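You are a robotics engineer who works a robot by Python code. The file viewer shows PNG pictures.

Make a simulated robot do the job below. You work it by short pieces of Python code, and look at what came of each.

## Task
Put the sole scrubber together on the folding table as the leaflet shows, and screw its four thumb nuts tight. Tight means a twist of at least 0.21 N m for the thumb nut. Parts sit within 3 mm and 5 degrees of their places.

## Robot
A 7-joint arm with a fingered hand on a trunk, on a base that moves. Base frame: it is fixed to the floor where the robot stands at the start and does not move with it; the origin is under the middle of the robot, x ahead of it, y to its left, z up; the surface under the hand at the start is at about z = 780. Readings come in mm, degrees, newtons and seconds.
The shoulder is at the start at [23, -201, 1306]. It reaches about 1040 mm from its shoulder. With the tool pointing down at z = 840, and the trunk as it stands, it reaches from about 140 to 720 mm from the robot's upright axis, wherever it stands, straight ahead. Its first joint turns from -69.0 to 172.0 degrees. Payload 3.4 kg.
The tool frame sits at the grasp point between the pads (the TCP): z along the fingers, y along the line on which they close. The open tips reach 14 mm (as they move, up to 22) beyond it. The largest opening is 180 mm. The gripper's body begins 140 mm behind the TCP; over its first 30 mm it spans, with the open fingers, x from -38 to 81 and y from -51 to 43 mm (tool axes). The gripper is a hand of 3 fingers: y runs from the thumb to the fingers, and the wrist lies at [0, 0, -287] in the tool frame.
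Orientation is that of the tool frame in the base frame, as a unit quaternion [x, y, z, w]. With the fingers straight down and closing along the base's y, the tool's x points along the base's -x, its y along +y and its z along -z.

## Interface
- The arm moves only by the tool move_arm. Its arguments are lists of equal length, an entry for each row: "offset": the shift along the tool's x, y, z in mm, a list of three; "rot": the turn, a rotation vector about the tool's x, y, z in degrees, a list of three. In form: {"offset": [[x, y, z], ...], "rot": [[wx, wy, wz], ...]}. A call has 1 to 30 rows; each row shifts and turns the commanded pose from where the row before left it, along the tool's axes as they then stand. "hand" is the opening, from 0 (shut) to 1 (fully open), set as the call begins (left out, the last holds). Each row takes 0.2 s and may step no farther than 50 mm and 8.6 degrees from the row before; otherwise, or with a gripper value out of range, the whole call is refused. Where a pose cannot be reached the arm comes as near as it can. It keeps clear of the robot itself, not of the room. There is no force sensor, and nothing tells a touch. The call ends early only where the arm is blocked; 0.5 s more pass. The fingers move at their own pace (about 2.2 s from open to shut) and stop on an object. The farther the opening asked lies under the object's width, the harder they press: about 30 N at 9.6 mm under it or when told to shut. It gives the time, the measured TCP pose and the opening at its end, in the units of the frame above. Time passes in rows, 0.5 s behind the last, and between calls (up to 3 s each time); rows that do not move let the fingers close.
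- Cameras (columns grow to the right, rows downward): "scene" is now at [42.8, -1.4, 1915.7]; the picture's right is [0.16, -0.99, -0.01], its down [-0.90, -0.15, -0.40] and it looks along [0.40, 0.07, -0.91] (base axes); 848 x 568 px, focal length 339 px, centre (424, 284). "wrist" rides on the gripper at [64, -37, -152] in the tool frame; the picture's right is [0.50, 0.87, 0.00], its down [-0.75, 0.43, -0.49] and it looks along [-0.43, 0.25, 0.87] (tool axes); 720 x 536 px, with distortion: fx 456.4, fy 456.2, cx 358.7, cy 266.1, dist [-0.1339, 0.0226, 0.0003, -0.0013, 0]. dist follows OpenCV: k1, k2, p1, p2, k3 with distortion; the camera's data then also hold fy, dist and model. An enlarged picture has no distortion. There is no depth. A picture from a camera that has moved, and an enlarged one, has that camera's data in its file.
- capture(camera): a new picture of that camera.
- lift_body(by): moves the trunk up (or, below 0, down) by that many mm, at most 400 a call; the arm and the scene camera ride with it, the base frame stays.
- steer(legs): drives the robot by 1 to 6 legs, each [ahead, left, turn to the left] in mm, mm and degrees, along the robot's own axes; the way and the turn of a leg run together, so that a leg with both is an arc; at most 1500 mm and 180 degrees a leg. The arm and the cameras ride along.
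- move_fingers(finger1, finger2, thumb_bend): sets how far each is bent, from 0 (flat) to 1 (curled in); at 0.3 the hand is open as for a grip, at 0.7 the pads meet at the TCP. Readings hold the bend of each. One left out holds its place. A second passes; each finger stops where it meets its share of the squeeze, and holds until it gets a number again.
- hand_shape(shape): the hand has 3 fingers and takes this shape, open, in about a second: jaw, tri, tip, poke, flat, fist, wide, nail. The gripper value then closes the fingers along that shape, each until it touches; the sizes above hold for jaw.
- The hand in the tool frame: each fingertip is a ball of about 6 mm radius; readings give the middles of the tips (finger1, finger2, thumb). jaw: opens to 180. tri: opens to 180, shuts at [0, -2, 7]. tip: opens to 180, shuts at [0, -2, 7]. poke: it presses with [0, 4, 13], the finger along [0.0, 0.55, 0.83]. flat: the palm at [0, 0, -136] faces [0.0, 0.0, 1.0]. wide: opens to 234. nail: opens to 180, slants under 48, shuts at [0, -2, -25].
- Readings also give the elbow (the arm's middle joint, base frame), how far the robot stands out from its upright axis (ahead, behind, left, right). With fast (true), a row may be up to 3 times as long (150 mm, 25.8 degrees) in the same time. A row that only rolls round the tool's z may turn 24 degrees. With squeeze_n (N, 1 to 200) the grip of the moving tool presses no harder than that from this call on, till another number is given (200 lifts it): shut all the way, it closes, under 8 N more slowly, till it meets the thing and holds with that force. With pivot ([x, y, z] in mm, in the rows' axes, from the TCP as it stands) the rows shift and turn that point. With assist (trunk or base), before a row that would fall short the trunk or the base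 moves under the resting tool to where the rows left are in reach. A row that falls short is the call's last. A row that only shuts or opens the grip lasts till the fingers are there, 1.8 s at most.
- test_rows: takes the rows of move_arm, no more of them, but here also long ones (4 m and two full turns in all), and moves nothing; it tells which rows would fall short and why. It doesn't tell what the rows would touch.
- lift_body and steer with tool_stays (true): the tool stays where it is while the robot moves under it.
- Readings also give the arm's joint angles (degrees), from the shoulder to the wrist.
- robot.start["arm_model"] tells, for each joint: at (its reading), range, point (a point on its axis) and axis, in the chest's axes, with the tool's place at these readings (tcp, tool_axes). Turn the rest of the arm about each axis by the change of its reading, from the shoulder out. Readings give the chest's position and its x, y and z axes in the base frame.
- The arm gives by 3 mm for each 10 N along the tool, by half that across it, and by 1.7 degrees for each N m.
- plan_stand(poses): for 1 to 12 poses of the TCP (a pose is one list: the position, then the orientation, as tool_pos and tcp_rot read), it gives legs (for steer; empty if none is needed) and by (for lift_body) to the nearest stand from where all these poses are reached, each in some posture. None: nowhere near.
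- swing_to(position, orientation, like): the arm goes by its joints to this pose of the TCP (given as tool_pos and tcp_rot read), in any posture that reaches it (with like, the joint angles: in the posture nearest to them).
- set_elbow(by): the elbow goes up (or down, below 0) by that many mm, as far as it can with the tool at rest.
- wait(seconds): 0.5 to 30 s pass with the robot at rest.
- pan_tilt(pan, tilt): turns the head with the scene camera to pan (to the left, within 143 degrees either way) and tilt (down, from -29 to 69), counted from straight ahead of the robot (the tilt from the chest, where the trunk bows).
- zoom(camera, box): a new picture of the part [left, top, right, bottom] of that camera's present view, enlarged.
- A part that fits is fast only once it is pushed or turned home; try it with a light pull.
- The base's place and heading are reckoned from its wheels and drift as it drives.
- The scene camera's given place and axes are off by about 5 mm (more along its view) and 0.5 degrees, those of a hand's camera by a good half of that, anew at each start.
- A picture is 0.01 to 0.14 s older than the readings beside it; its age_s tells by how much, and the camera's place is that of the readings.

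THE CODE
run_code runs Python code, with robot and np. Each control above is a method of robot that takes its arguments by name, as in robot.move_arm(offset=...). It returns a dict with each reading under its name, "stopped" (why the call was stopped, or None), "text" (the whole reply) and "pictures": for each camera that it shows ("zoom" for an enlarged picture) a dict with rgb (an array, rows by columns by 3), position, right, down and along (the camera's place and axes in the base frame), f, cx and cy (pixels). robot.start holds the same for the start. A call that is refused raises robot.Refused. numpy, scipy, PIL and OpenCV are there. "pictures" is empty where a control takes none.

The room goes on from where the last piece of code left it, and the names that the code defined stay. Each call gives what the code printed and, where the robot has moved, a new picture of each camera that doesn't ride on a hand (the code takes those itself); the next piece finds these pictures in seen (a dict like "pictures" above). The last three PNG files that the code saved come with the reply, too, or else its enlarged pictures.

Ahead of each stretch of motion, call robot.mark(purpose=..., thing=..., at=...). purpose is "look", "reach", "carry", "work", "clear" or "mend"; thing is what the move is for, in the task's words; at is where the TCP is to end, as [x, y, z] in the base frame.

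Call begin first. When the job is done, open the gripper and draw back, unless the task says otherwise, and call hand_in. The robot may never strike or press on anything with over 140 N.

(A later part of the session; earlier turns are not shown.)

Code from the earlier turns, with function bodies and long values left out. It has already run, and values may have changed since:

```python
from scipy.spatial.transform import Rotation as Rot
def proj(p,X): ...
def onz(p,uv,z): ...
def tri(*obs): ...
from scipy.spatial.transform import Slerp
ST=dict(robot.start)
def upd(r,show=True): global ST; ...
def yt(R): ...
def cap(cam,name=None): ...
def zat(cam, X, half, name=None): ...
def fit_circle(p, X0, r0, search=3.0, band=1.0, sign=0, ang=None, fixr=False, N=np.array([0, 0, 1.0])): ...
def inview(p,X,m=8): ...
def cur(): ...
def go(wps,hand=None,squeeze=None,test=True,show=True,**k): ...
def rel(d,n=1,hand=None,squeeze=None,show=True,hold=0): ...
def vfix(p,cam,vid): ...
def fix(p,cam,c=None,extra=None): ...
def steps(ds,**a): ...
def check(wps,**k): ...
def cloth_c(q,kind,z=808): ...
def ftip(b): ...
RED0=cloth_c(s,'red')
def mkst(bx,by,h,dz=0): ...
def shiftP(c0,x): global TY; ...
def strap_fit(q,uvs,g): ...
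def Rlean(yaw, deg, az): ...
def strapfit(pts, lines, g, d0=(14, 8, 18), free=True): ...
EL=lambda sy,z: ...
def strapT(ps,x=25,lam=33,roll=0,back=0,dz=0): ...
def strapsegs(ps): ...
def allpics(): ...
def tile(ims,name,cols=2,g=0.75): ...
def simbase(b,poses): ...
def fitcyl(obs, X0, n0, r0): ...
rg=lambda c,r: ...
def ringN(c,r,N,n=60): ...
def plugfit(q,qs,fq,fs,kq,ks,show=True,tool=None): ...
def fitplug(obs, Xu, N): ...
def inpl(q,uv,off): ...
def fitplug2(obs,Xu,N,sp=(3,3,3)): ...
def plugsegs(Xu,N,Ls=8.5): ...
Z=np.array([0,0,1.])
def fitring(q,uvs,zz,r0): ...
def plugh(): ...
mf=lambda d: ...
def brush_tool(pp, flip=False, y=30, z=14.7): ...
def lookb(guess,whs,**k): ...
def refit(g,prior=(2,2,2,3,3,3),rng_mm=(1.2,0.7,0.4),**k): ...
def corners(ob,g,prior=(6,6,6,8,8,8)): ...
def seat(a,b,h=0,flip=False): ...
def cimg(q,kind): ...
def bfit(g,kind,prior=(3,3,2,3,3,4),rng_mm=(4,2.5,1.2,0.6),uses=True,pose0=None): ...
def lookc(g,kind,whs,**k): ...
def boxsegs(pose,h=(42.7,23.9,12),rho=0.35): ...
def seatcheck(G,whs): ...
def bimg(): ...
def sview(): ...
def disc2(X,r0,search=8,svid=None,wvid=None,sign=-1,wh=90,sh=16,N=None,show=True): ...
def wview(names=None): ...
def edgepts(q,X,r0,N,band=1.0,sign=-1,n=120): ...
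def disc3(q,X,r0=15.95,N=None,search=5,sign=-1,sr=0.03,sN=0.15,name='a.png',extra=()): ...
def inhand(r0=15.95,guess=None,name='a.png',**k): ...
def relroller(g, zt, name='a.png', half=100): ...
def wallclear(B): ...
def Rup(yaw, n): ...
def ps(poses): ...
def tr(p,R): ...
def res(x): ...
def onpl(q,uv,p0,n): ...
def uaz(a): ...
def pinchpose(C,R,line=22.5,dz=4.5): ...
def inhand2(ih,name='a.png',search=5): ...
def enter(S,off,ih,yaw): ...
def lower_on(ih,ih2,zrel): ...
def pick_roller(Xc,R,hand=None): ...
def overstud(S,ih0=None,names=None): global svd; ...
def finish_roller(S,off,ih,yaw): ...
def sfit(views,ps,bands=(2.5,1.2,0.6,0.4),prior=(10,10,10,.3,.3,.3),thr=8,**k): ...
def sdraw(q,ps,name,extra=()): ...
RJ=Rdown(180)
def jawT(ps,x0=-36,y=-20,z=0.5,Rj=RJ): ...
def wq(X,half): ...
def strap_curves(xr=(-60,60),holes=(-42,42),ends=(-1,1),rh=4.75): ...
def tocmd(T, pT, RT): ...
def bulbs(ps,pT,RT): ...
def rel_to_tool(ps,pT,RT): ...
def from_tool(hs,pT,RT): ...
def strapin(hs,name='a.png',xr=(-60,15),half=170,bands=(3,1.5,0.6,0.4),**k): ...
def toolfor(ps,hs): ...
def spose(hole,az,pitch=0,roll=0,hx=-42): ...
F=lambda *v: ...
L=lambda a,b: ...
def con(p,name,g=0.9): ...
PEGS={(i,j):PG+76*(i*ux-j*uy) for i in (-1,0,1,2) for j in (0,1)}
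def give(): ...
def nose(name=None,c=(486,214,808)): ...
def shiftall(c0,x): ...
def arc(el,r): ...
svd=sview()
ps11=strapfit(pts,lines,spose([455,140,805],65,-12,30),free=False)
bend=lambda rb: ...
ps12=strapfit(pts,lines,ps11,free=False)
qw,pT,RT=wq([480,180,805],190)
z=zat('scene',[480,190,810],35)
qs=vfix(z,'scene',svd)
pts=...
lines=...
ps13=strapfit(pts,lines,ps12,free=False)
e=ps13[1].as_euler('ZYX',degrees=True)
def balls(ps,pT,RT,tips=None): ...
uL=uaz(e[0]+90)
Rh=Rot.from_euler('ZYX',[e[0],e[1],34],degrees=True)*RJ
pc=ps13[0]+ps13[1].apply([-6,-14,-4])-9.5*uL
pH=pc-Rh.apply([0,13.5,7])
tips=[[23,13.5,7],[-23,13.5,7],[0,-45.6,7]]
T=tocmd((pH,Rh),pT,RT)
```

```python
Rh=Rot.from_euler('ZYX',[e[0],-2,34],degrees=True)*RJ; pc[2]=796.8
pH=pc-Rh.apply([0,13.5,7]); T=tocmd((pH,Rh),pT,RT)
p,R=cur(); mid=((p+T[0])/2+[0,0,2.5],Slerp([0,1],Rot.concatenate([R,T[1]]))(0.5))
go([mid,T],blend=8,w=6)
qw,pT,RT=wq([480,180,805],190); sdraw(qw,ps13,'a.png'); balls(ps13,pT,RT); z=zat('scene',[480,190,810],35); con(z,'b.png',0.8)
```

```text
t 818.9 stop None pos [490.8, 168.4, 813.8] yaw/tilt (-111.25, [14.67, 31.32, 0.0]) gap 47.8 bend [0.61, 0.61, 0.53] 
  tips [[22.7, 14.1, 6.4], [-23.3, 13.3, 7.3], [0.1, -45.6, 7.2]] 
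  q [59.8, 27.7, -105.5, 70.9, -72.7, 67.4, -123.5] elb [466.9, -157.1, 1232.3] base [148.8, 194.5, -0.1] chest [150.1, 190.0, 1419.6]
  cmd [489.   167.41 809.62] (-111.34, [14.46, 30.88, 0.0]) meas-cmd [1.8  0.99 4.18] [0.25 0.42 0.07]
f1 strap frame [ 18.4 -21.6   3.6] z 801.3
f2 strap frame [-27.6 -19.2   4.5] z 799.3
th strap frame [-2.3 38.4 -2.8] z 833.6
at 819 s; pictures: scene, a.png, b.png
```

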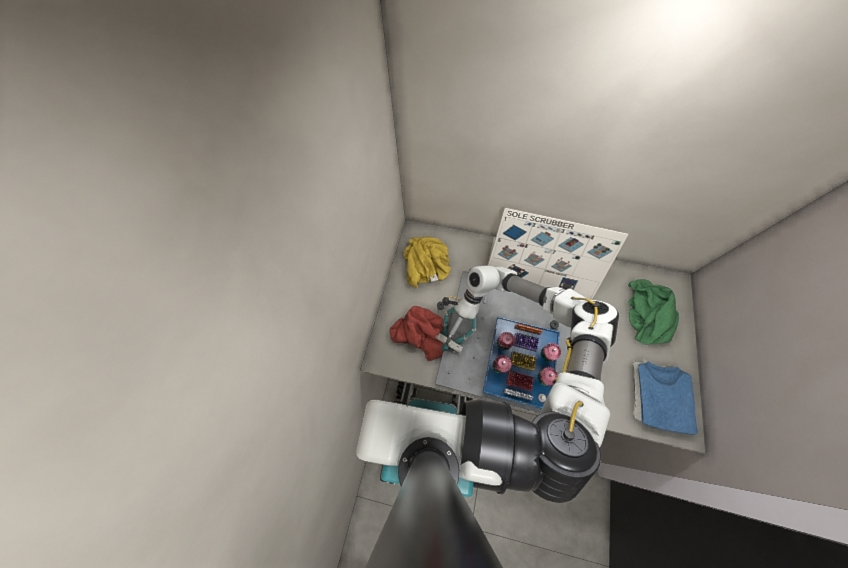

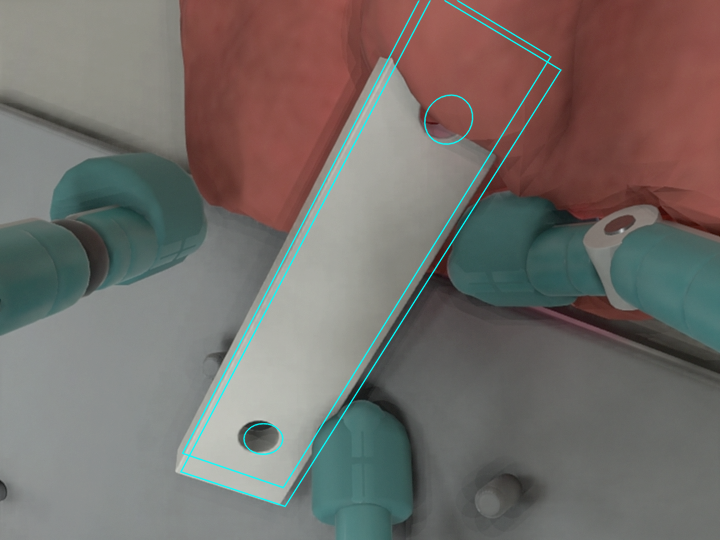

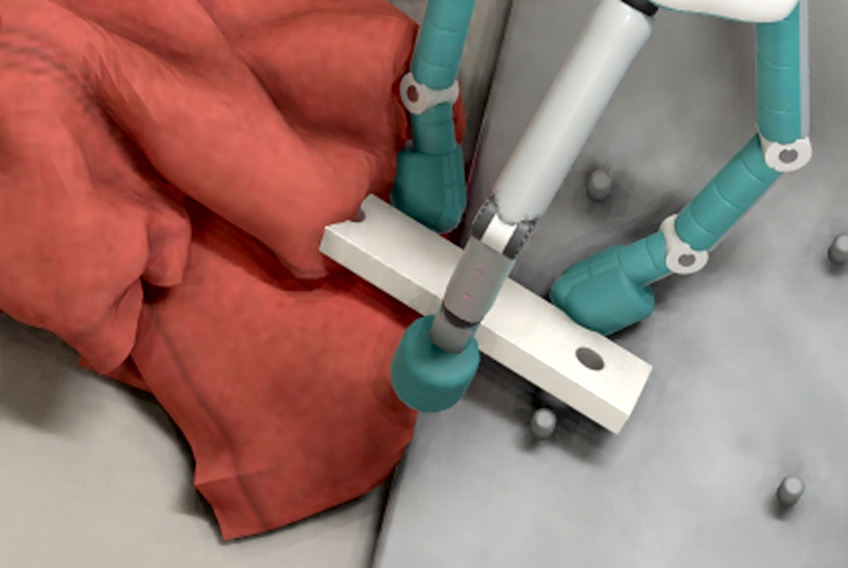

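```python
rel([0,0,2.8],1,squeeze=8)
upd(robot.move_fingers(thumb_bend=0.68))
qw,pT,RT=wq([480,180,805],190); con(qw,'c.png',0.8)
p,R=cur(); piv=p+R.apply([0,13.5,7]); ax=uaz(e[0])
R2=Rot.from_rotvec(np.radians(-20)*ax)*R; Rm=Rot.from_rotvec(np.radians(-10)*ax)*R
go([(piv-Rm.apply([0,13.5,7]),Rm),(piv-R2.apply([0,13.5,7])+[0,0,-0.5],R2)],w=5,blend=8)
qw,pT,RT=wq([480,180,805],190); con(qw,'a.png',0.8); z=zat('scene',[480,190,810],35); con(z,'b.png',0.8)
```

```text
t 819.7 stop None pos [488.9, 168.9, 813.7] yaw/tilt (-111.25, [14.64, 31.17, 0.0]) gap 47.8 bend [0.61, 0.61, 0.53] 
  tips [[22.7, 14.1, 6.4], [-23.3, 13.3, 7.3], [0.1, -45.6, 7.2]] 
  q [59.8, 27.8, -105.5, 71.2, -72.8, 67.4, -123.4] elb [472.1, -160.4, 1235.8] base [148.7, 194.5, -0.1] chest [150.3, 190.0, 1419.5]
  cmd [489.   167.41 812.42] (-111.34, [14.46, 30.88, 0.0]) meas-cmd [-0.1   1.49  1.28] [0.22 0.27 0.06]
t 821.0 stop None pos [489.0, 169.2, 813.6] yaw/tilt (-111.06, [14.38, 31.04, 0.0]) gap 32.0 bend [0.61, 0.61, 0.62] 
  tips [[22.7, 14.1, 6.4], [-23.3, 13.3, 7.3], [-0.2, -27.3, 9.1]] 
  q [59.9, 27.8, -105.6, 71.5, -73.1, 67.2, -123.0] elb [473.8, -157.9, 1236.4] base [148.8, 194.5, -0.1] chest [150.3, 190.2, 1419.6]
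t 823.1 stop None pos [485.0, 170.2, 810.4] yaw/tilt (-111.11, [7.1, 12.81, 0.0]) gap 28.8 bend [0.61, 0.61, 0.64] 
  tips [[23.6, 11.8, 7.9], [-22.9, 15.7, 6.8], [-0.3, -24.5, 8.8]] 
  q [67.5, 28.6, -113.2, 90.3, -96.4, 56.2, -95.2] elb [491.7, -164.6, 1273.3] base [148.8, 194.5, -0.1] chest [150.7, 189.0, 1418.8]
  cmd [485.17 168.93 808.63] (-111.0, [6.97, 12.34, 0.0]) meas-cmd [-0.17  1.27  1.77] [ 0.1   0.48 -0.1 ]
at 824 s; pictures: scene, c.png, a.png, b.png
```

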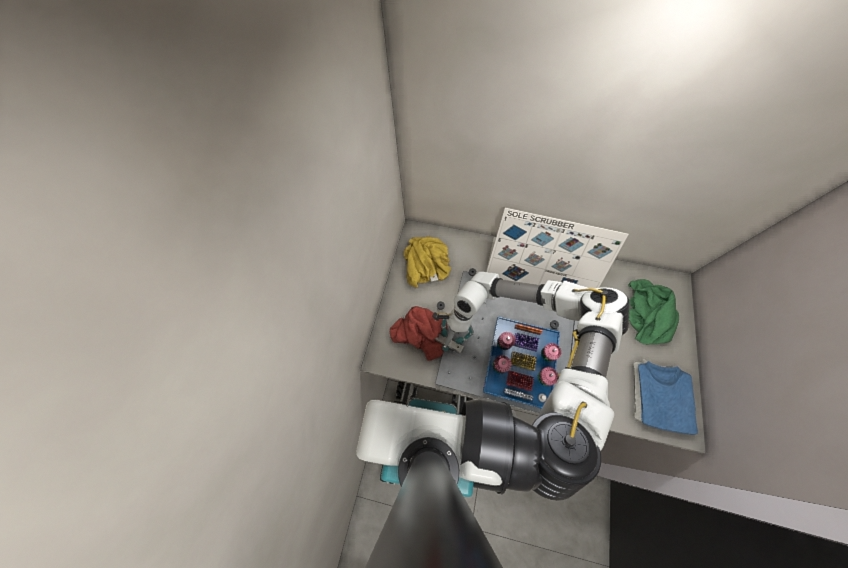

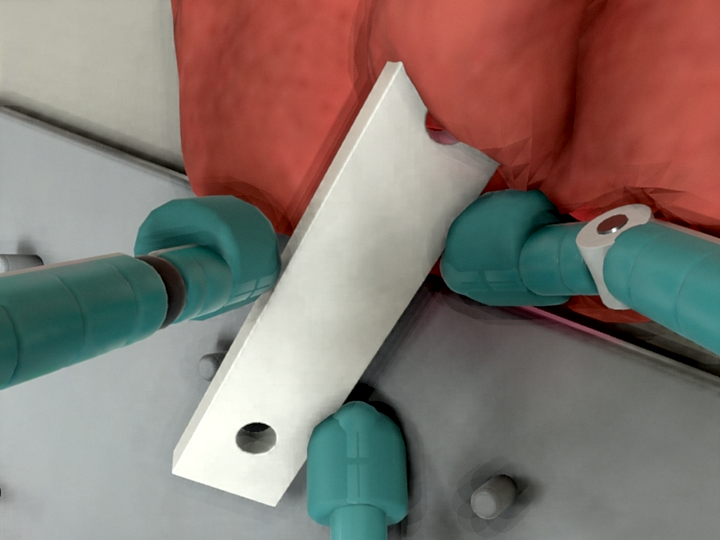

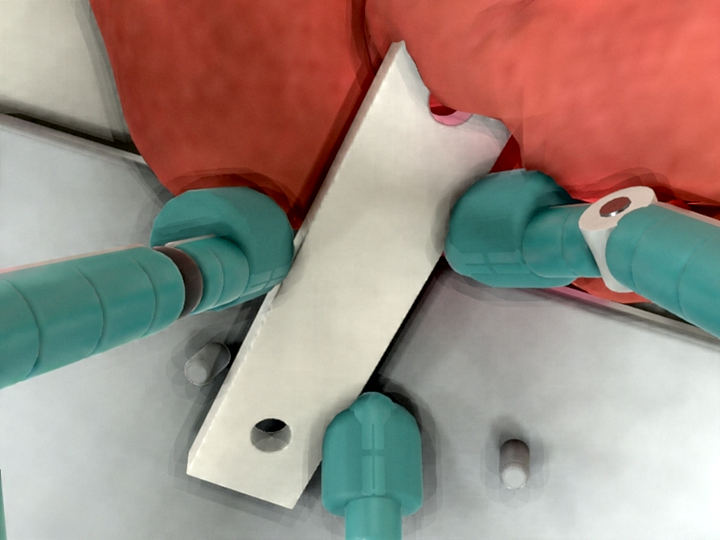

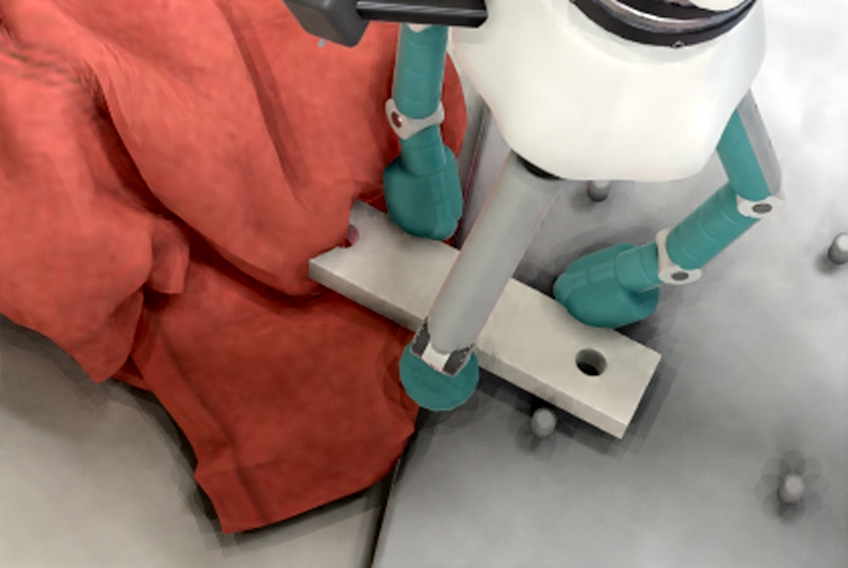

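```python
svd=sview(); qs=vfix(z,'scene',svd)
pts=[(qw,F(-60,14,0),(187,474),1),(qw,F(-60,14,-8),(191,452),1.5),(qw,F(-60,-14,0),(293,508),1),(qw,F(-42,0,0),(270,435),1),(qs,F(-60,-14,0),(661,354),4),(qs,F(-60,14,-8),(621,438),4),(qs,F(-42,0,0),(591,362),4)]
lines=[(qw,L((-60,14,0),(0,14,0)),(402,44),1),(qw,L((-60,14,-8),(0,14,-8)),(390,46),1.5),(qw,L((-60,-14,0),(0,-14,0)),(511,135),1),(qw,L((-60,-14,0),(0,-14,0)),(400,328),1),(qs,L((-60,14,-8),(0,14,-8)),(308,276),4),(qs,L((-60,-14,0),(0,-14,0)),(358,200),4)]
ps14=strapfit(pts,lines,spose([467,137,800],68,-3,18),free=False); e=ps14[1].as_euler('ZYX',degrees=True); print(ps14[0],e); sdraw(qw,ps14,'a.png'); balls(ps14,pT,RT); bulbs(ps14,pT,RT)
print([(ps14[0]+ps14[1].apply([x,-14,-8]))[2].round(1) for x in (-60,-28,18,60)])
```

```text
s81 ['stFL', 'stFR', 'stNL', 'stNR'] [-0.04  0.01 -0.19  0.01 -0.    0.02] maxres 0.6
res [ 0.4 -0.6 -0.9  1.3 -0.1 -0.   1.3  0.7 -0.4  0.4 -0.6  0.3 -0.6  0.2  0.6 -0.5 -0.6  1.3  0.1 -0.1  0.   0.   0. ] d [14.  8. 18.]
[478.93 177.17 803.54] [71.83 -1.99 19.47]
f1 strap frame [ 19.2 -18.3   2.9] z 800.9
f2 strap frame [-27.5 -19.7   3.5] z 799.3
th strap frame [-2.8 18.9 -1.7] z 808.2
f1 [ 25.4 -22.1   5.9]
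f2 [-34.2 -22.9   6.2]
th [-2.4 26.6  0.2]
[np.float64(789.3), np.float64(790.4), np.float64(792.0), np.float64(793.4)]
at 833 s; pictures: a.png
```

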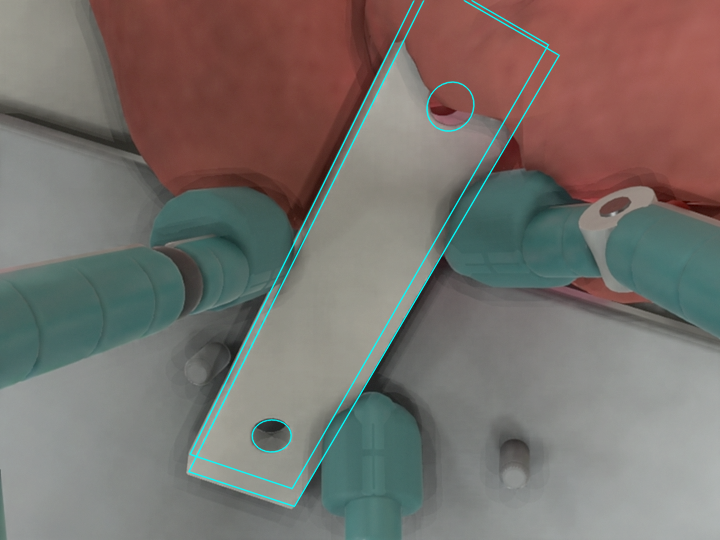

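```python
p,R=cur(); piv=p+R.apply([0,13.5,7]); ax=uaz(e[0]); R2=Rot.from_rotvec(np.radians(-11)*ax)*R
print([onz(qs,u,788.5) for u in [(405,445),(372,566),(513,3)]])
pe=piv+ax*46+[0,0,2.2]-R2.apply([0,13.5,7])
robot.mark(purpose='mend',thing='white strap',at=pe.round(1).tolist())
go([(p+[0,0,1.8]+ax*4,R),(pe,R2)],v=14,blend=5)
qw,pT,RT=wq([493,222,800],190); con(qw,'a.png',0.8); z=zat('scene',[490,225,810],35); con(z,'b.png',0.8)
```

```text
[array([434.92, 188.28, 788.5 ]), array([397.39, 192.69, 788.5 ]), array([579.04, 175.15, 788.5 ])]
t 834.8 stop None pos [497.2, 212.2, 808.5] yaw/tilt (-110.71, [3.27, 2.12, 0.0]) gap 28.7 bend [0.61, 0.59, 0.64] 
  tips [[22.8, 14.8, 7.2], [-25.0, 18.0, 7.6], [-0.1, -22.2, 9.2]] 
  q [69.4, 19.9, -114.7, 93.3, -111.5, 58.4, -76.3] elb [512.8, -109.5, 1274.3] base [148.7, 194.5, -0.1] chest [151.1, 189.2, 1418.7]
  cmd [497.89 213.17 808.47] (-110.73, [3.52, 1.91, 0.0]) meas-cmd [-0.69 -0.97  0.03] [-0.25  0.21  0.03]
at 835 s; pictures: scene, a.png, b.png
```

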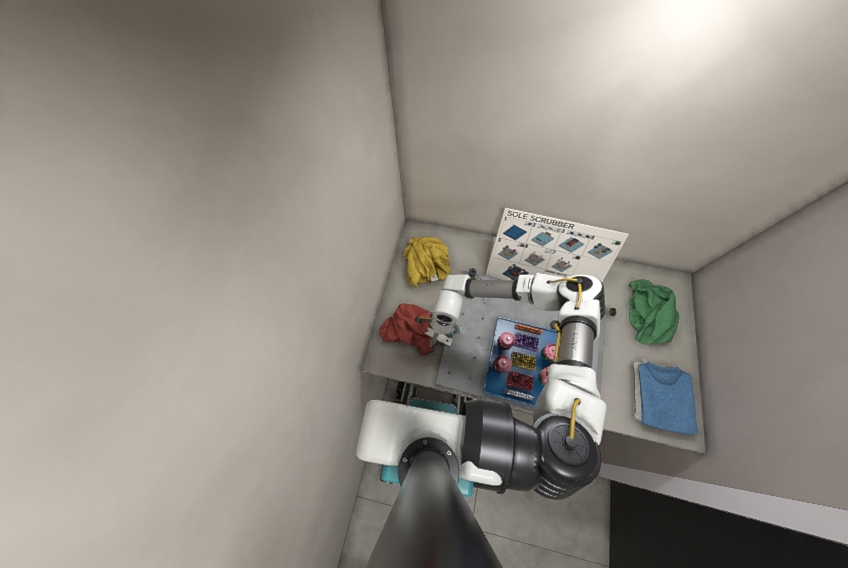

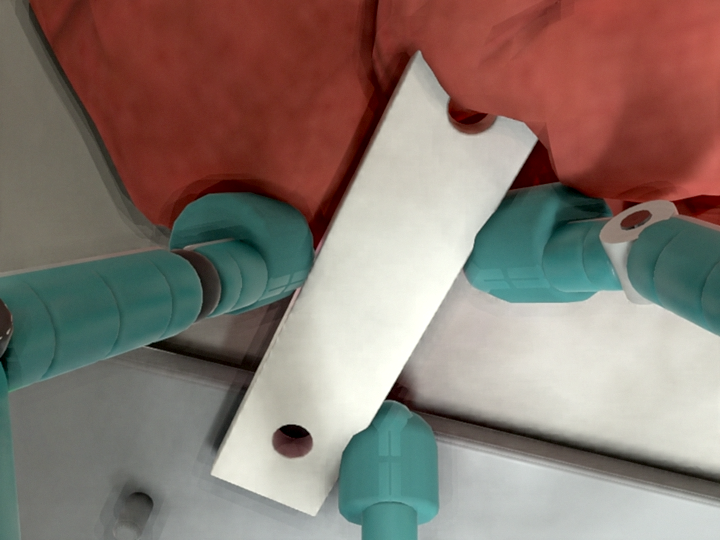

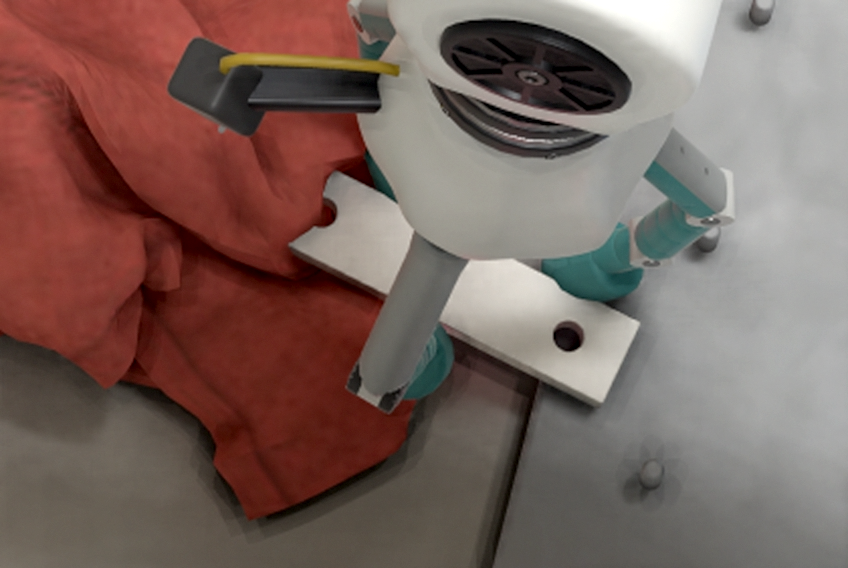

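```python
svd=sview(); qs=vfix(z,'scene',svd)
pts=[(qw,F(-60,14,0),(211,473),1),(qw,F(-60,-14,0),(319,515),1),(qw,F(-42,0,0),(292,441),1),(qs,F(-60,-14,0),(640,322),4),(qs,F(-60,14,-8),(598,407),5),(qs,F(-42,0,0),(568,336),4)]
lines=[(qw,L((-60,14,0),(0,14,0)),(419,51),1),(qw,L((-60,-14,0),(0,-14,0)),(537,138),1),(qw,L((-60,-14,0),(0,-14,0)),(420,338),1),(qs,L((-60,14,0),(0,14,0)),(291,245),4),(qs,L((-60,-14,0),(0,-14,0)),(335,172),4)]
ps15=strapfit(pts,lines,spose([480,180,800],72,-3,5),free=False); ps15=sfit([(qw,0.12),(qs,0.6)],ps15,xr=(-60,35),holes=(),ends=(-1,),bands=(0.8,0.5),thr=12,prior=(1,1,1,.03,.03,.03)); e=ps15[1].as_euler('ZYX',degrees=True); sdraw(qw,ps15,'a.png'); balls(ps15,pT,RT); bulbs(ps15,pT,RT)
print([(ps15[0]+ps15[1].apply([x,-14,-8]))[2].round(1) for x in (-60,-28,18,60)])
```

```text
s82 ['stFL', 'stNL'] [ 0.04  0.04 -0.06  0.01 -0.01  0.  ] maxres 0.2
res [ 0.2  0.6 -3.3  0.   1.5 -0.7  0.2 -0.1  0.3  0.3  0.1 -0.2  0.5 -0.4  0.1  0.2 -0.6  0.   0.   0. ] d [14.  8. 18.]
strap [496.35 219.19 801.19] yaw/pitch/roll [72.9 -3.   0.6] n [87, 63] med 0.22
f1 strap frame [ 17.6 -19.1  -1.5] z 800.5
f2 strap frame [-30.3 -19.2  -1.4] z 798.0
th strap frame [-2.8 19.4 -1.7] z 799.5
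f1 [ 23.9 -23.3   0.8]
f2 [-37.  -22.6   1. ]
th [-2.3 26.7  1.1]
[np.float64(789.9), np.float64(791.6), np.float64(794.0), np.float64(796.2)]
at 835 s; pictures: a.png
```

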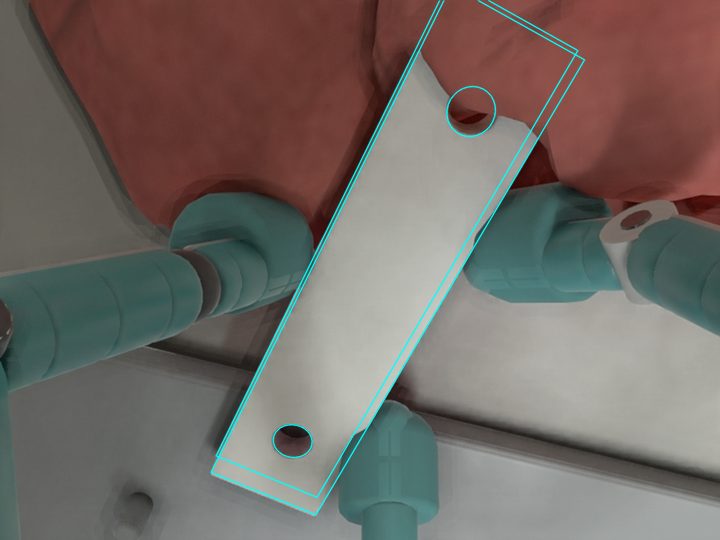

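```python
hs=rel_to_tool(ps15,pT,RT)
rel([0,0,0.6],1,squeeze=25,show=False); upd(robot.move_fingers(thumb_bend=0.72))
p,R=cur(); ax=uaz(e[0])
robot.mark(purpose='work',thing='white strap',at=(p+ax*15+[0,0,95]).round(1).tolist())
go([(p+ax*15+[0,0,95],R)],v=22)
qw,pT,RT=wq(p+ax*40+[0,0,88],200); con(qw,'a.png',0.8); z=zat('scene',[500,280,840],50); con(z,'b.png',0.8); w=cap('wrist','c.png')
```

```text
t 837.5 stop None pos [498.8, 214.4, 809.9] yaw/tilt (-110.87, [3.37, 1.77, 0.0]) gap 26.4 bend [0.6, 0.59, 0.67] 
  tips [[24.0, 16.0, 7.7], [-24.0, 22.2, 8.9], [0.1, -18.3, 9.0]] 
  q [69.5, 19.9, -114.7, 93.5, -111.7, 58.4, -75.9] elb [514.0, -110.1, 1276.3] base [148.8, 194.5, -0.1] chest [150.4, 189.4, 1419.0]
t 839.4 stop None pos [502.1, 228.2, 903.6] yaw/tilt (-110.87, [3.37, 1.77, 0.0]) gap 25.4 bend [0.6, 0.59, 0.66] 
  tips [[25.2, 14.1, 8.6], [-21.6, 22.7, 9.2], [0.1, -18.3, 9.0]] 
  q [77.8, 20.8, -111.2, 102.2, -105.5, 65.1, -72.7] elb [529.1, -111.8, 1328.4] base [148.8, 194.5, -0.1] chest [150.7, 189.3, 1419.1]
  cmd [502.3  227.51 904.07] (-110.73, [3.52, 1.91, 0.0]) meas-cmd [-0.2   0.69 -0.47] [-0.15 -0.13 -0.14]
at 840 s; pictures: scene, a.png, b.png, c.png
```

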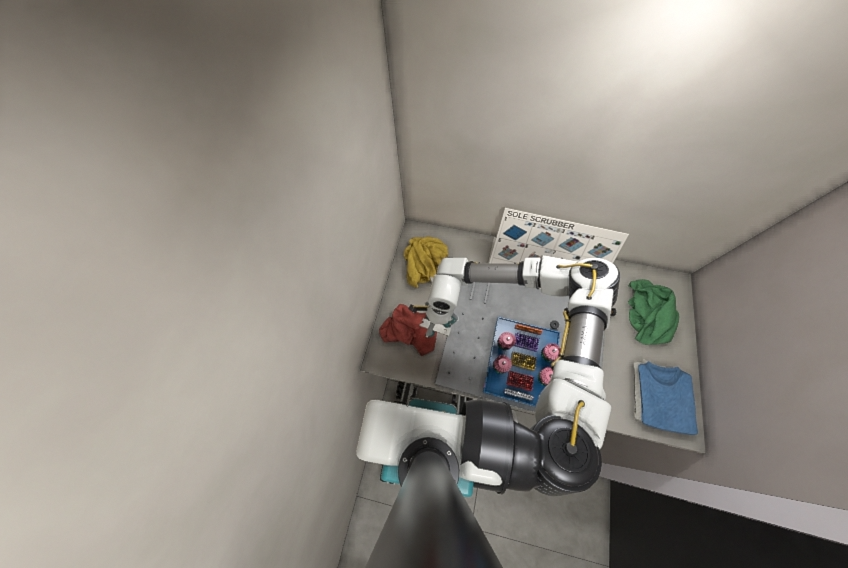

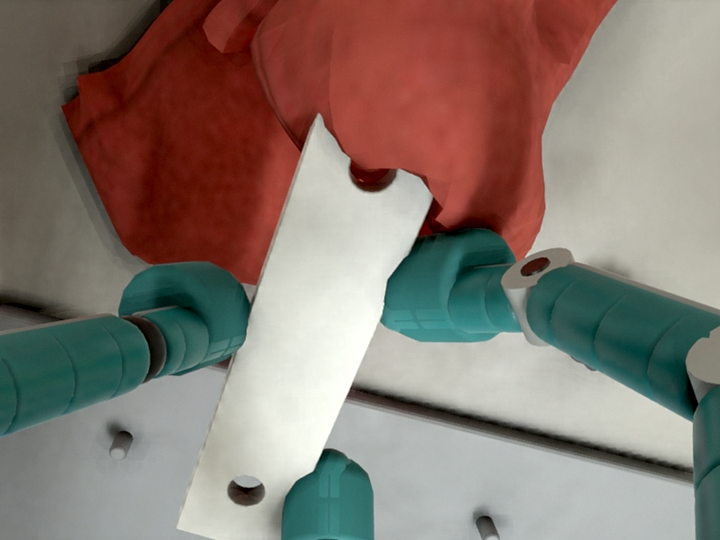

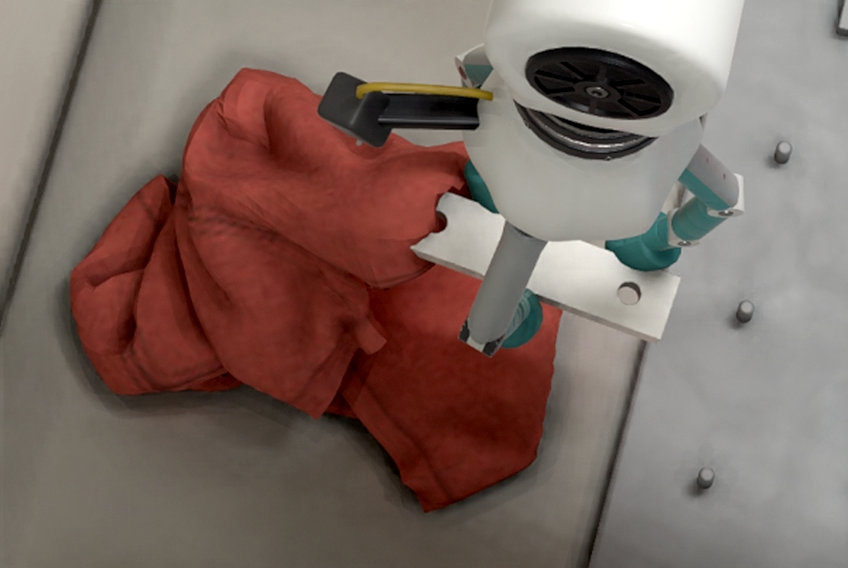

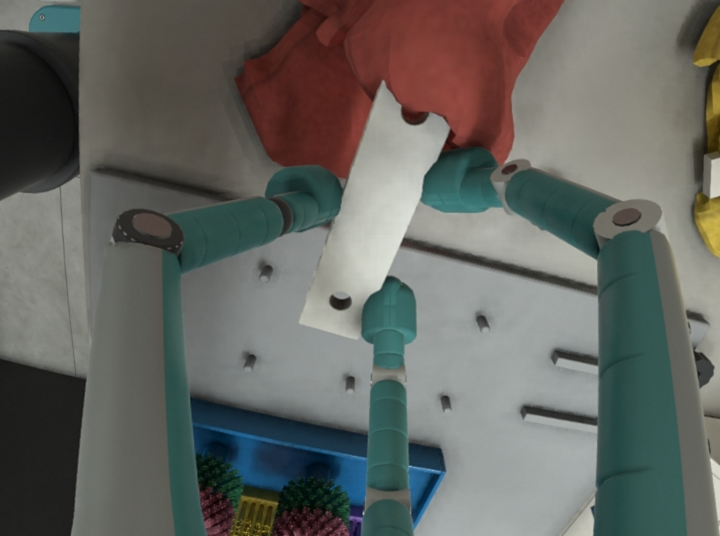

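```python
g=from_tool(hs,pT,RT)
pts=[(qw,F(-60,14,0),(177,529),1),(qw,F(-42,0,0),(246,490),1),(qw,F(42,0,0),(373,171),3)]
lines=[(qw,L((-60,14,0),(0,14,0)),(318,116),1),(qw,L((-60,-14,0),(0,-14,0)),(433,197),1),(qw,L((-60,-14,0),(0,-14,0)),(350,392),1),(qw,L((-60,14,0),(-60,-14,0)),(215,540),1)]
g=strapfit(pts,lines,g,free=False); svd=sview(); qs=vfix(zat('scene',g[0],25),'scene',svd)
ps16=sfit([(qw,0.12),(qs,0.5)],g,xr=(-60,35),holes=(-42,),ends=(-1,),bands=(1.2,0.8,0.5),thr=12,prior=(2,2,2,.05,.05,.05)); sdraw(qw,ps16,'a.png'); sdraw(qs,ps16,'b.png'); balls(ps16,pT,RT); hs=rel_to_tool(ps16,pT,RT)
print('red shirt',cloth_c(fix(zat('scene',[500,300,800],60),'scene'),'red'),RED0)
for k in ((0,0),(1,0)):
    g=spose(PEGS[k]+[0,0,20],105,hx=42); T=toolfor(g,hs); print(k,T[0],yt(T[1]),{j:g[1].inv().apply(v-g[0])[:2].round(0) for j,v in PEGS.items() if np.linalg.norm(v-g[0])<95})
```

```text
res [-0.3 -0.3  1.3  0.9 -0.3 -0.3 -0.1 -0.3  1.4  0.1  0.   0.   0. ] d [14.  8. 18.]
s83 ['stFL', 'stFR', 'stNL'] [-0.03  0.01 -0.11  0.   -0.    0.  ] maxres 0.2
strap [501.9  234.46 896.44] yaw/pitch/roll [80.  -4.7  2.3] n [80, 22] med 0.42
f1 strap frame [ 16.9 -18.7  -1.9] z 895.2
f2 strap frame [-30.7 -18.3  -1.1] z 892.1
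th strap frame [-1.6 17.9 -1.6] z 895.4
red shirt (array([498.19, 330.32, 808.  ]), array([412.11, 220.89, 808.  ]), array([594.04, 435.31, 808.  ])) (array([489.55, 298.22, 808.  ]), array([388.83, 209.41, 808.  ]), array([581.21, 392.36, 808.  ]))
(0, 0) [459.2  102.69 829.43] (-85.95, [-1.73, -0.2, -0.0]) {(0, 0): array([42.,  0.]), (0, 1): array([-29.,  27.]), (1, 0): array([ 15., -71.]), (1, 1): array([-56., -45.])}
(1, 0) [534.86  95.44 829.43] (-85.95, [-1.73, -0.2, -0.0]) {(1, 0): array([42., -0.]), (1, 1): array([-29.,  27.]), (2, 0): array([ 15., -71.]), (2, 1): array([-56., -45.])}
at 840 s; pictures: a.png, b.png
```

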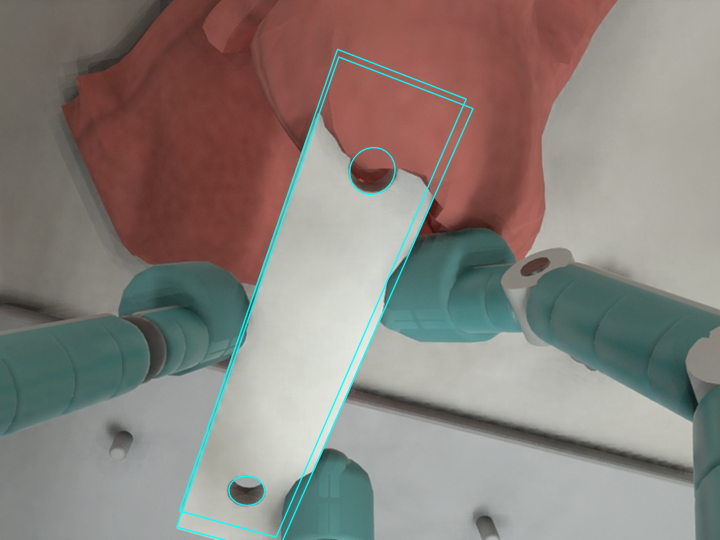

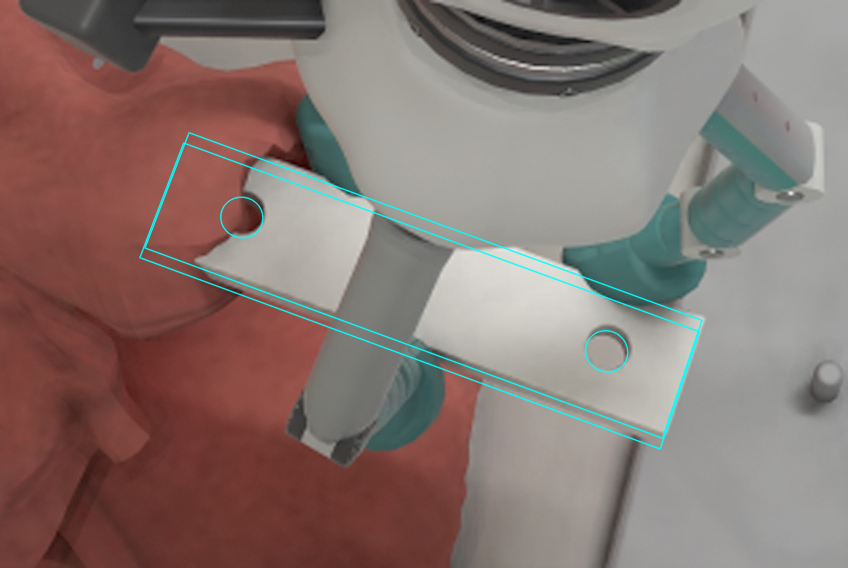

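```python
PG=PEGS[(1,0)].copy()
wps=[toolfor(spose([520,185,872],92,-2,1,hx=42),hs),toolfor(spose([PG[0],PG[1]+6,845],104,0,hx=42),hs),toolfor(spose([PG[0]-0.7,PG[1]+0.2,821],104,0,hx=42),hs)]
check(wps,v=22,blend=20)
robot.mark(purpose='mend',thing='white strap',at=(wps[-1][0]-[0,0,18]).round(1).tolist())
go(wps,v=22,blend=20,w=6)
hs,ps17=strapin(hs,name='a.png',xr=(-60,35),half=200,bands=(1.5,0.8,0.5),thr=12,holes=(-42,))
z=zat('scene',[510,170,810],50); con(z,'b.png',0.8); w=cap('wrist','c.png')
```

```text
rows 10 q end [  77.   31. -121.   99. -111.   57. -106.] err 0.1 clear {'right': (478, 'elbow'), 'left': (143, 'cam'), 'far': (324, 'wrist'), 'table': (165, 'hand')} | every row is in reach
t 842.2 stop None pos [533.7, 96.8, 828.1] yaw/tilt (-86.84, [-1.54, 0.04, 0.0]) gap 25.4 bend [0.6, 0.59, 0.66] 
  tips [[24.5, 12.4, 8.0], [-22.3, 23.6, 9.4], [0.1, -18.3, 9.0]] 
  q [77.1, 31.1, -120.8, 98.7, -110.4, 57.4, -105.6] elb [500.2, -181.0, 1326.5] base [148.8, 194.5, -0.1] chest [151.5, 189.9, 1419.3]
  cmd [533.36  95.44 828.43] (-86.95, [-1.73, -0.17, -0.0]) meas-cmd [ 0.34  1.36 -0.33] [0.19 0.21 0.11]
strap [530.07 102.13 824.8 ] yaw/pitch/roll [104.6  -1.7  -1.9] n [106] med 0.44
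f1 [ 20.6 -22.8  -3.1]
f2 [-40.2 -21.9  -0.9]
th [-1.3 24.4 -1. ]
at 842 s; pictures: scene, a.png, b.png, c.png
```

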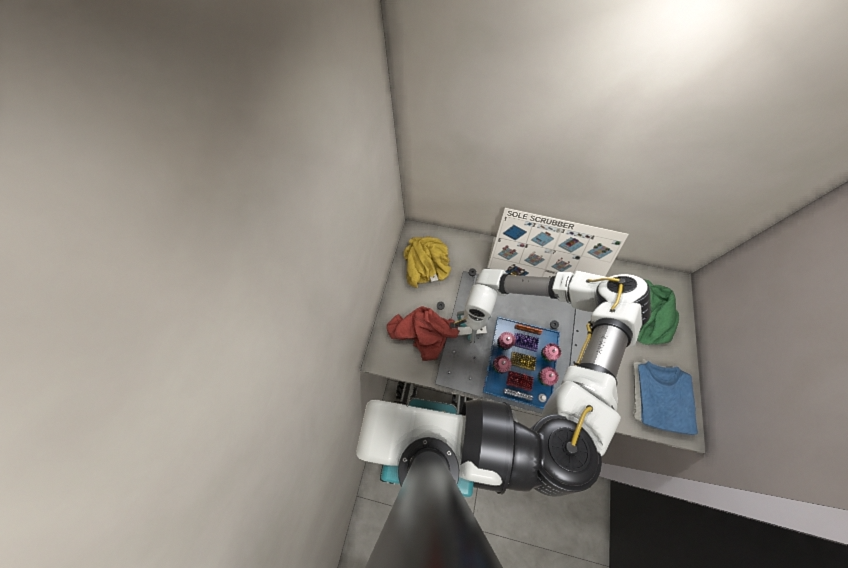

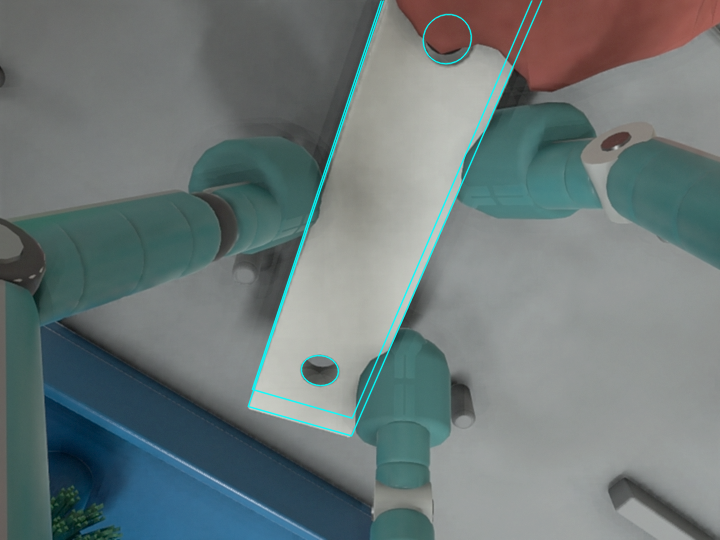

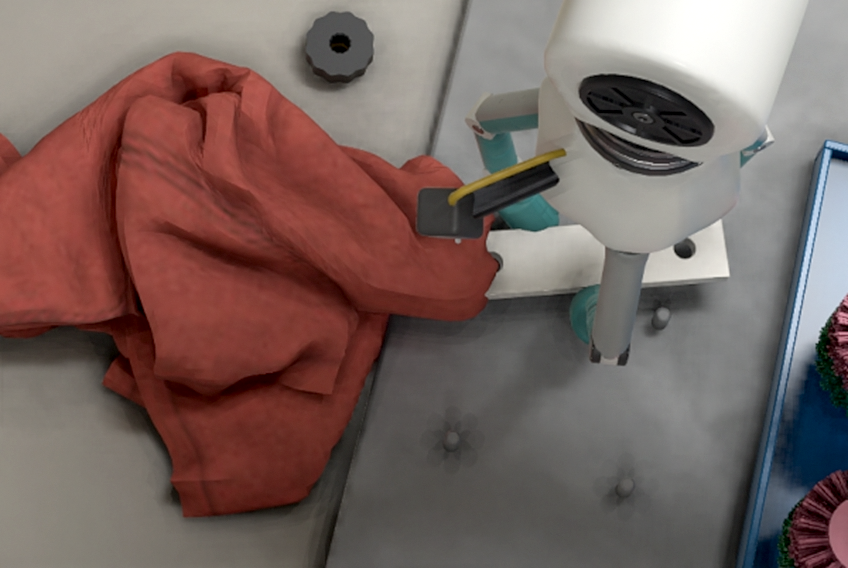

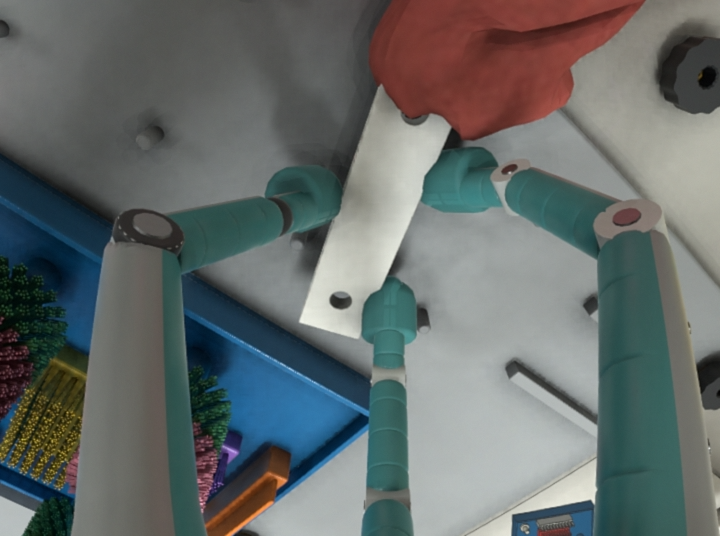

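```python
svd=sview(); ob=[]
for k in ((0,1),(1,1),(2,1),(0,0),(-1,1)):
    X=PEGS[k]; q1=vfix(zat('scene',X,14),'scene',svd); c1=fit_circle(q1,X,2.5,2.5,sign=-1); q2=fix(zat('wrist',X,50),'wrist')
    if inview(q2,X,25):
        c2=fit_circle(q2,X+[0,0,2],2.4,3.5,sign=-1); Xt,rs=tri((q1,proj(q1,c1[0])),(q2,proj(q2,c2[0]))); print(k,(c1[0]-X)[:2],np.round(c1[1:],2),(c2[0]-X)[:2],np.round(c2[1:],2),Xt-X,rs)
    else: print(k,(c1[0]-X)[:2],np.round(c1[1:],2))
qw,pT,RT=wq(ps17[0]+ps17[1].apply([5,0,0]),220); qs=vfix(zat('scene',ps17[0],22),'scene',svd)
ps17=sfit([(qw,0.12),(qs,0.25)],ps17,xr=(-60,35),holes=(-42,),ends=(-1,),bands=(1.2,0.8,0.5),thr=15,prior=(3,3,3,.05,.05,.05)); sdraw(qw,ps17,'a.png'); sdraw(qs,ps17,'b.png',extra=[ringN(PG,2.5,Z)]); balls(ps17,pT,RT)
print(ps17[0]+ps17[1].apply([42,0,-8])-PG)
```

```text
s84 7 [-0.27 -0.11 -0.22  0.01 -0.01  0.01] maxres 1.4
(0, 1) [-0.09  0.19] [2.59 0.04 1.  ] [-0.96 -0.58] [2.86 0.08 0.85] [-0.69  0.36  3.49] [0.23, 0.23]
(1, 1) [ 0.76 -0.35] [2.67 0.05 0.96] [-0.41 -0.67] [2.46 0.09 0.86] [-0.45  0.1   3.6 ] [0.22, 0.22]
(2, 1) [-1.85  1.07] [1.94 0.06 0.83] [ 0.65 -1.19] [2.26 0.05 0.97] [-3.96  2.37  8.52] [0.79, 0.79]
(0, 0) [-0.05  0.43] [2.57 0.05 0.94]
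(-1, 1) [-0.1  0.2] [2.56 0.03 1.  ]
strap [530.05 102.23 824.77] yaw/pitch/roll [104.6  -1.6  -1.5] n [104, 62] med 0.54
f1 strap frame [ 14.8 -17.8  -4.9] z 820.7
f2 strap frame [-33.3 -19.4  -3.6] z 820.7
th strap frame [-3.  17.1 -3.8] z 820.4
[-2.99  2.4  15.96]
at 842 s; pictures: a.png, b.png
```

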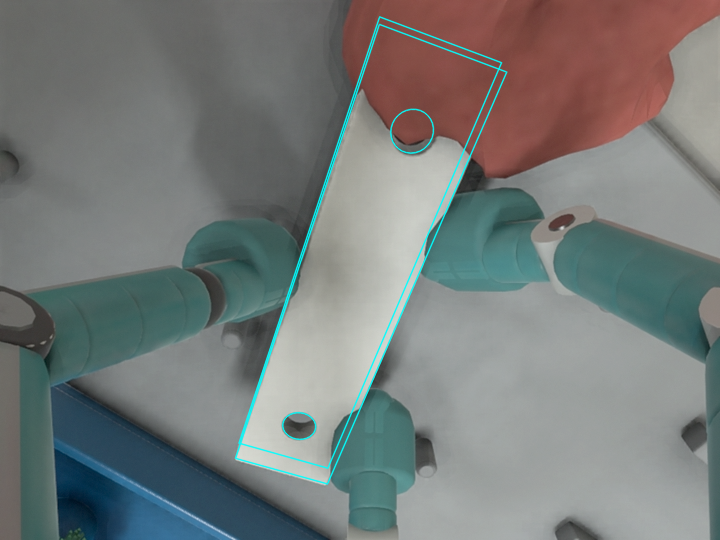

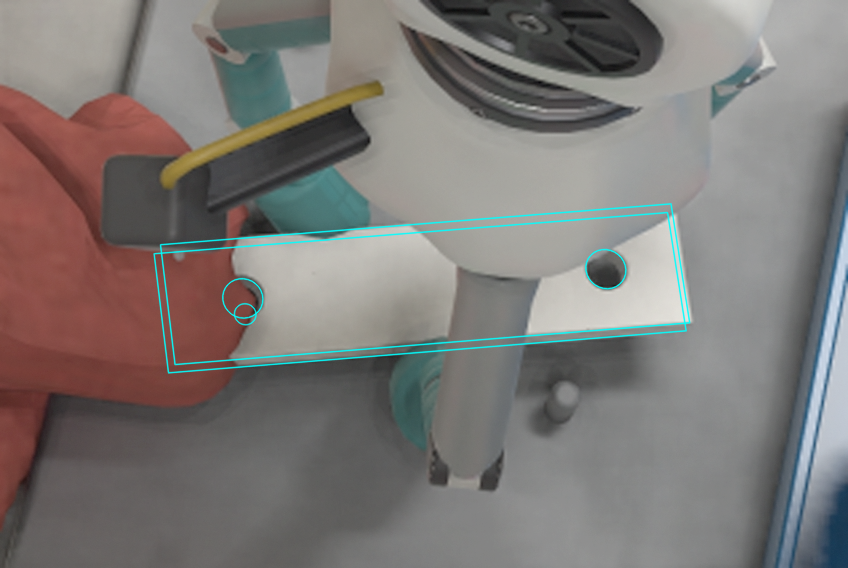

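```python
hs=rel_to_tool(ps17,pT,RT)
steps([[1.6,-1.4,-4],[0.8,-0.7,-5],[0,0,-4],[0,0,-3.5]]); g1=give()
hs5,ps18=strapin(hs,name='c.png',xr=(-60,35),half=220,bands=(1.5,0.8,0.5),thr=15,holes=(-42,))
steps([[0,0,-2.5],[0,0,-2.2]])
hs5,ps18=strapin(hs,name='a.png',xr=(-60,35),half=220,bands=(1.5,0.8,0.5),thr=15,holes=(-42,))
z=zat('wrist',PG,60); con(z,'b.png',0.7)
```

```text
t 843.5 stop None pos [534.9, 95.1, 812.2] yaw/tilt (-86.84, [-1.54, 0.04, 0.0]) gap 25.4 bend [0.6, 0.59, 0.66] 
  tips [[25.7, 13.7, 6.7], [-21.9, 24.3, 10.2], [0.6, -19.0, 9.2]] 
  q [75.4, 30.5, -120.9, 96.1, -110.8, 56.0, -106.8] elb [499.7, -179.4, 1317.9] base [148.8, 194.5, -0.1] chest [151.2, 190.2, 1419.4]
  cmd [535.76  93.34 811.93] (-86.95, [-1.73, -0.17, -0.0]) meas-cmd [-0.86  1.76  0.27] [0.19 0.21 0.11]
strap [530.66 104.4  812.22] yaw/pitch/roll [105.6  -5.5   6.5] n [75] med 0.32
f1 [ 16.2 -26.6  -4.7]
f2 [-45.2 -23.4  -1.2]
th [ -5.2  22.8 -10. ]
t 844.3 stop None pos [535.4, 95.7, 808.9] yaw/tilt (-86.92, [-1.46, -0.04, -0.0]) gap 25.4 bend [0.6, 0.59, 0.66] 
  tips [[26.7, 12.7, 7.8], [-21.8, 24.5, 9.3], [0.6, -19.0, 9.2]] 
  q [75.1, 30.5, -121.0, 95.8, -111.0, 55.8, -106.9] elb [497.5, -176.6, 1316.0] base [148.8, 194.5, -0.1] chest [151.4, 190.4, 1418.1]
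  cmd [535.76  93.34 807.23] (-86.95, [-1.73, -0.17, -0.0]) meas-cmd [-0.36  2.36  1.67] [0.28 0.13 0.03]
strap [531.62 100.34 804.16] yaw/pitch/roll [106.5  -3.6  -0.5] n [102] med 0.58
f1 [ 21.1 -24.7  -3.1]
f2 [-41.3 -21.9   1. ]
th [-0.6 24.7 -1.7]
at 844 s; pictures: scene, c.png, a.png, b.png
```

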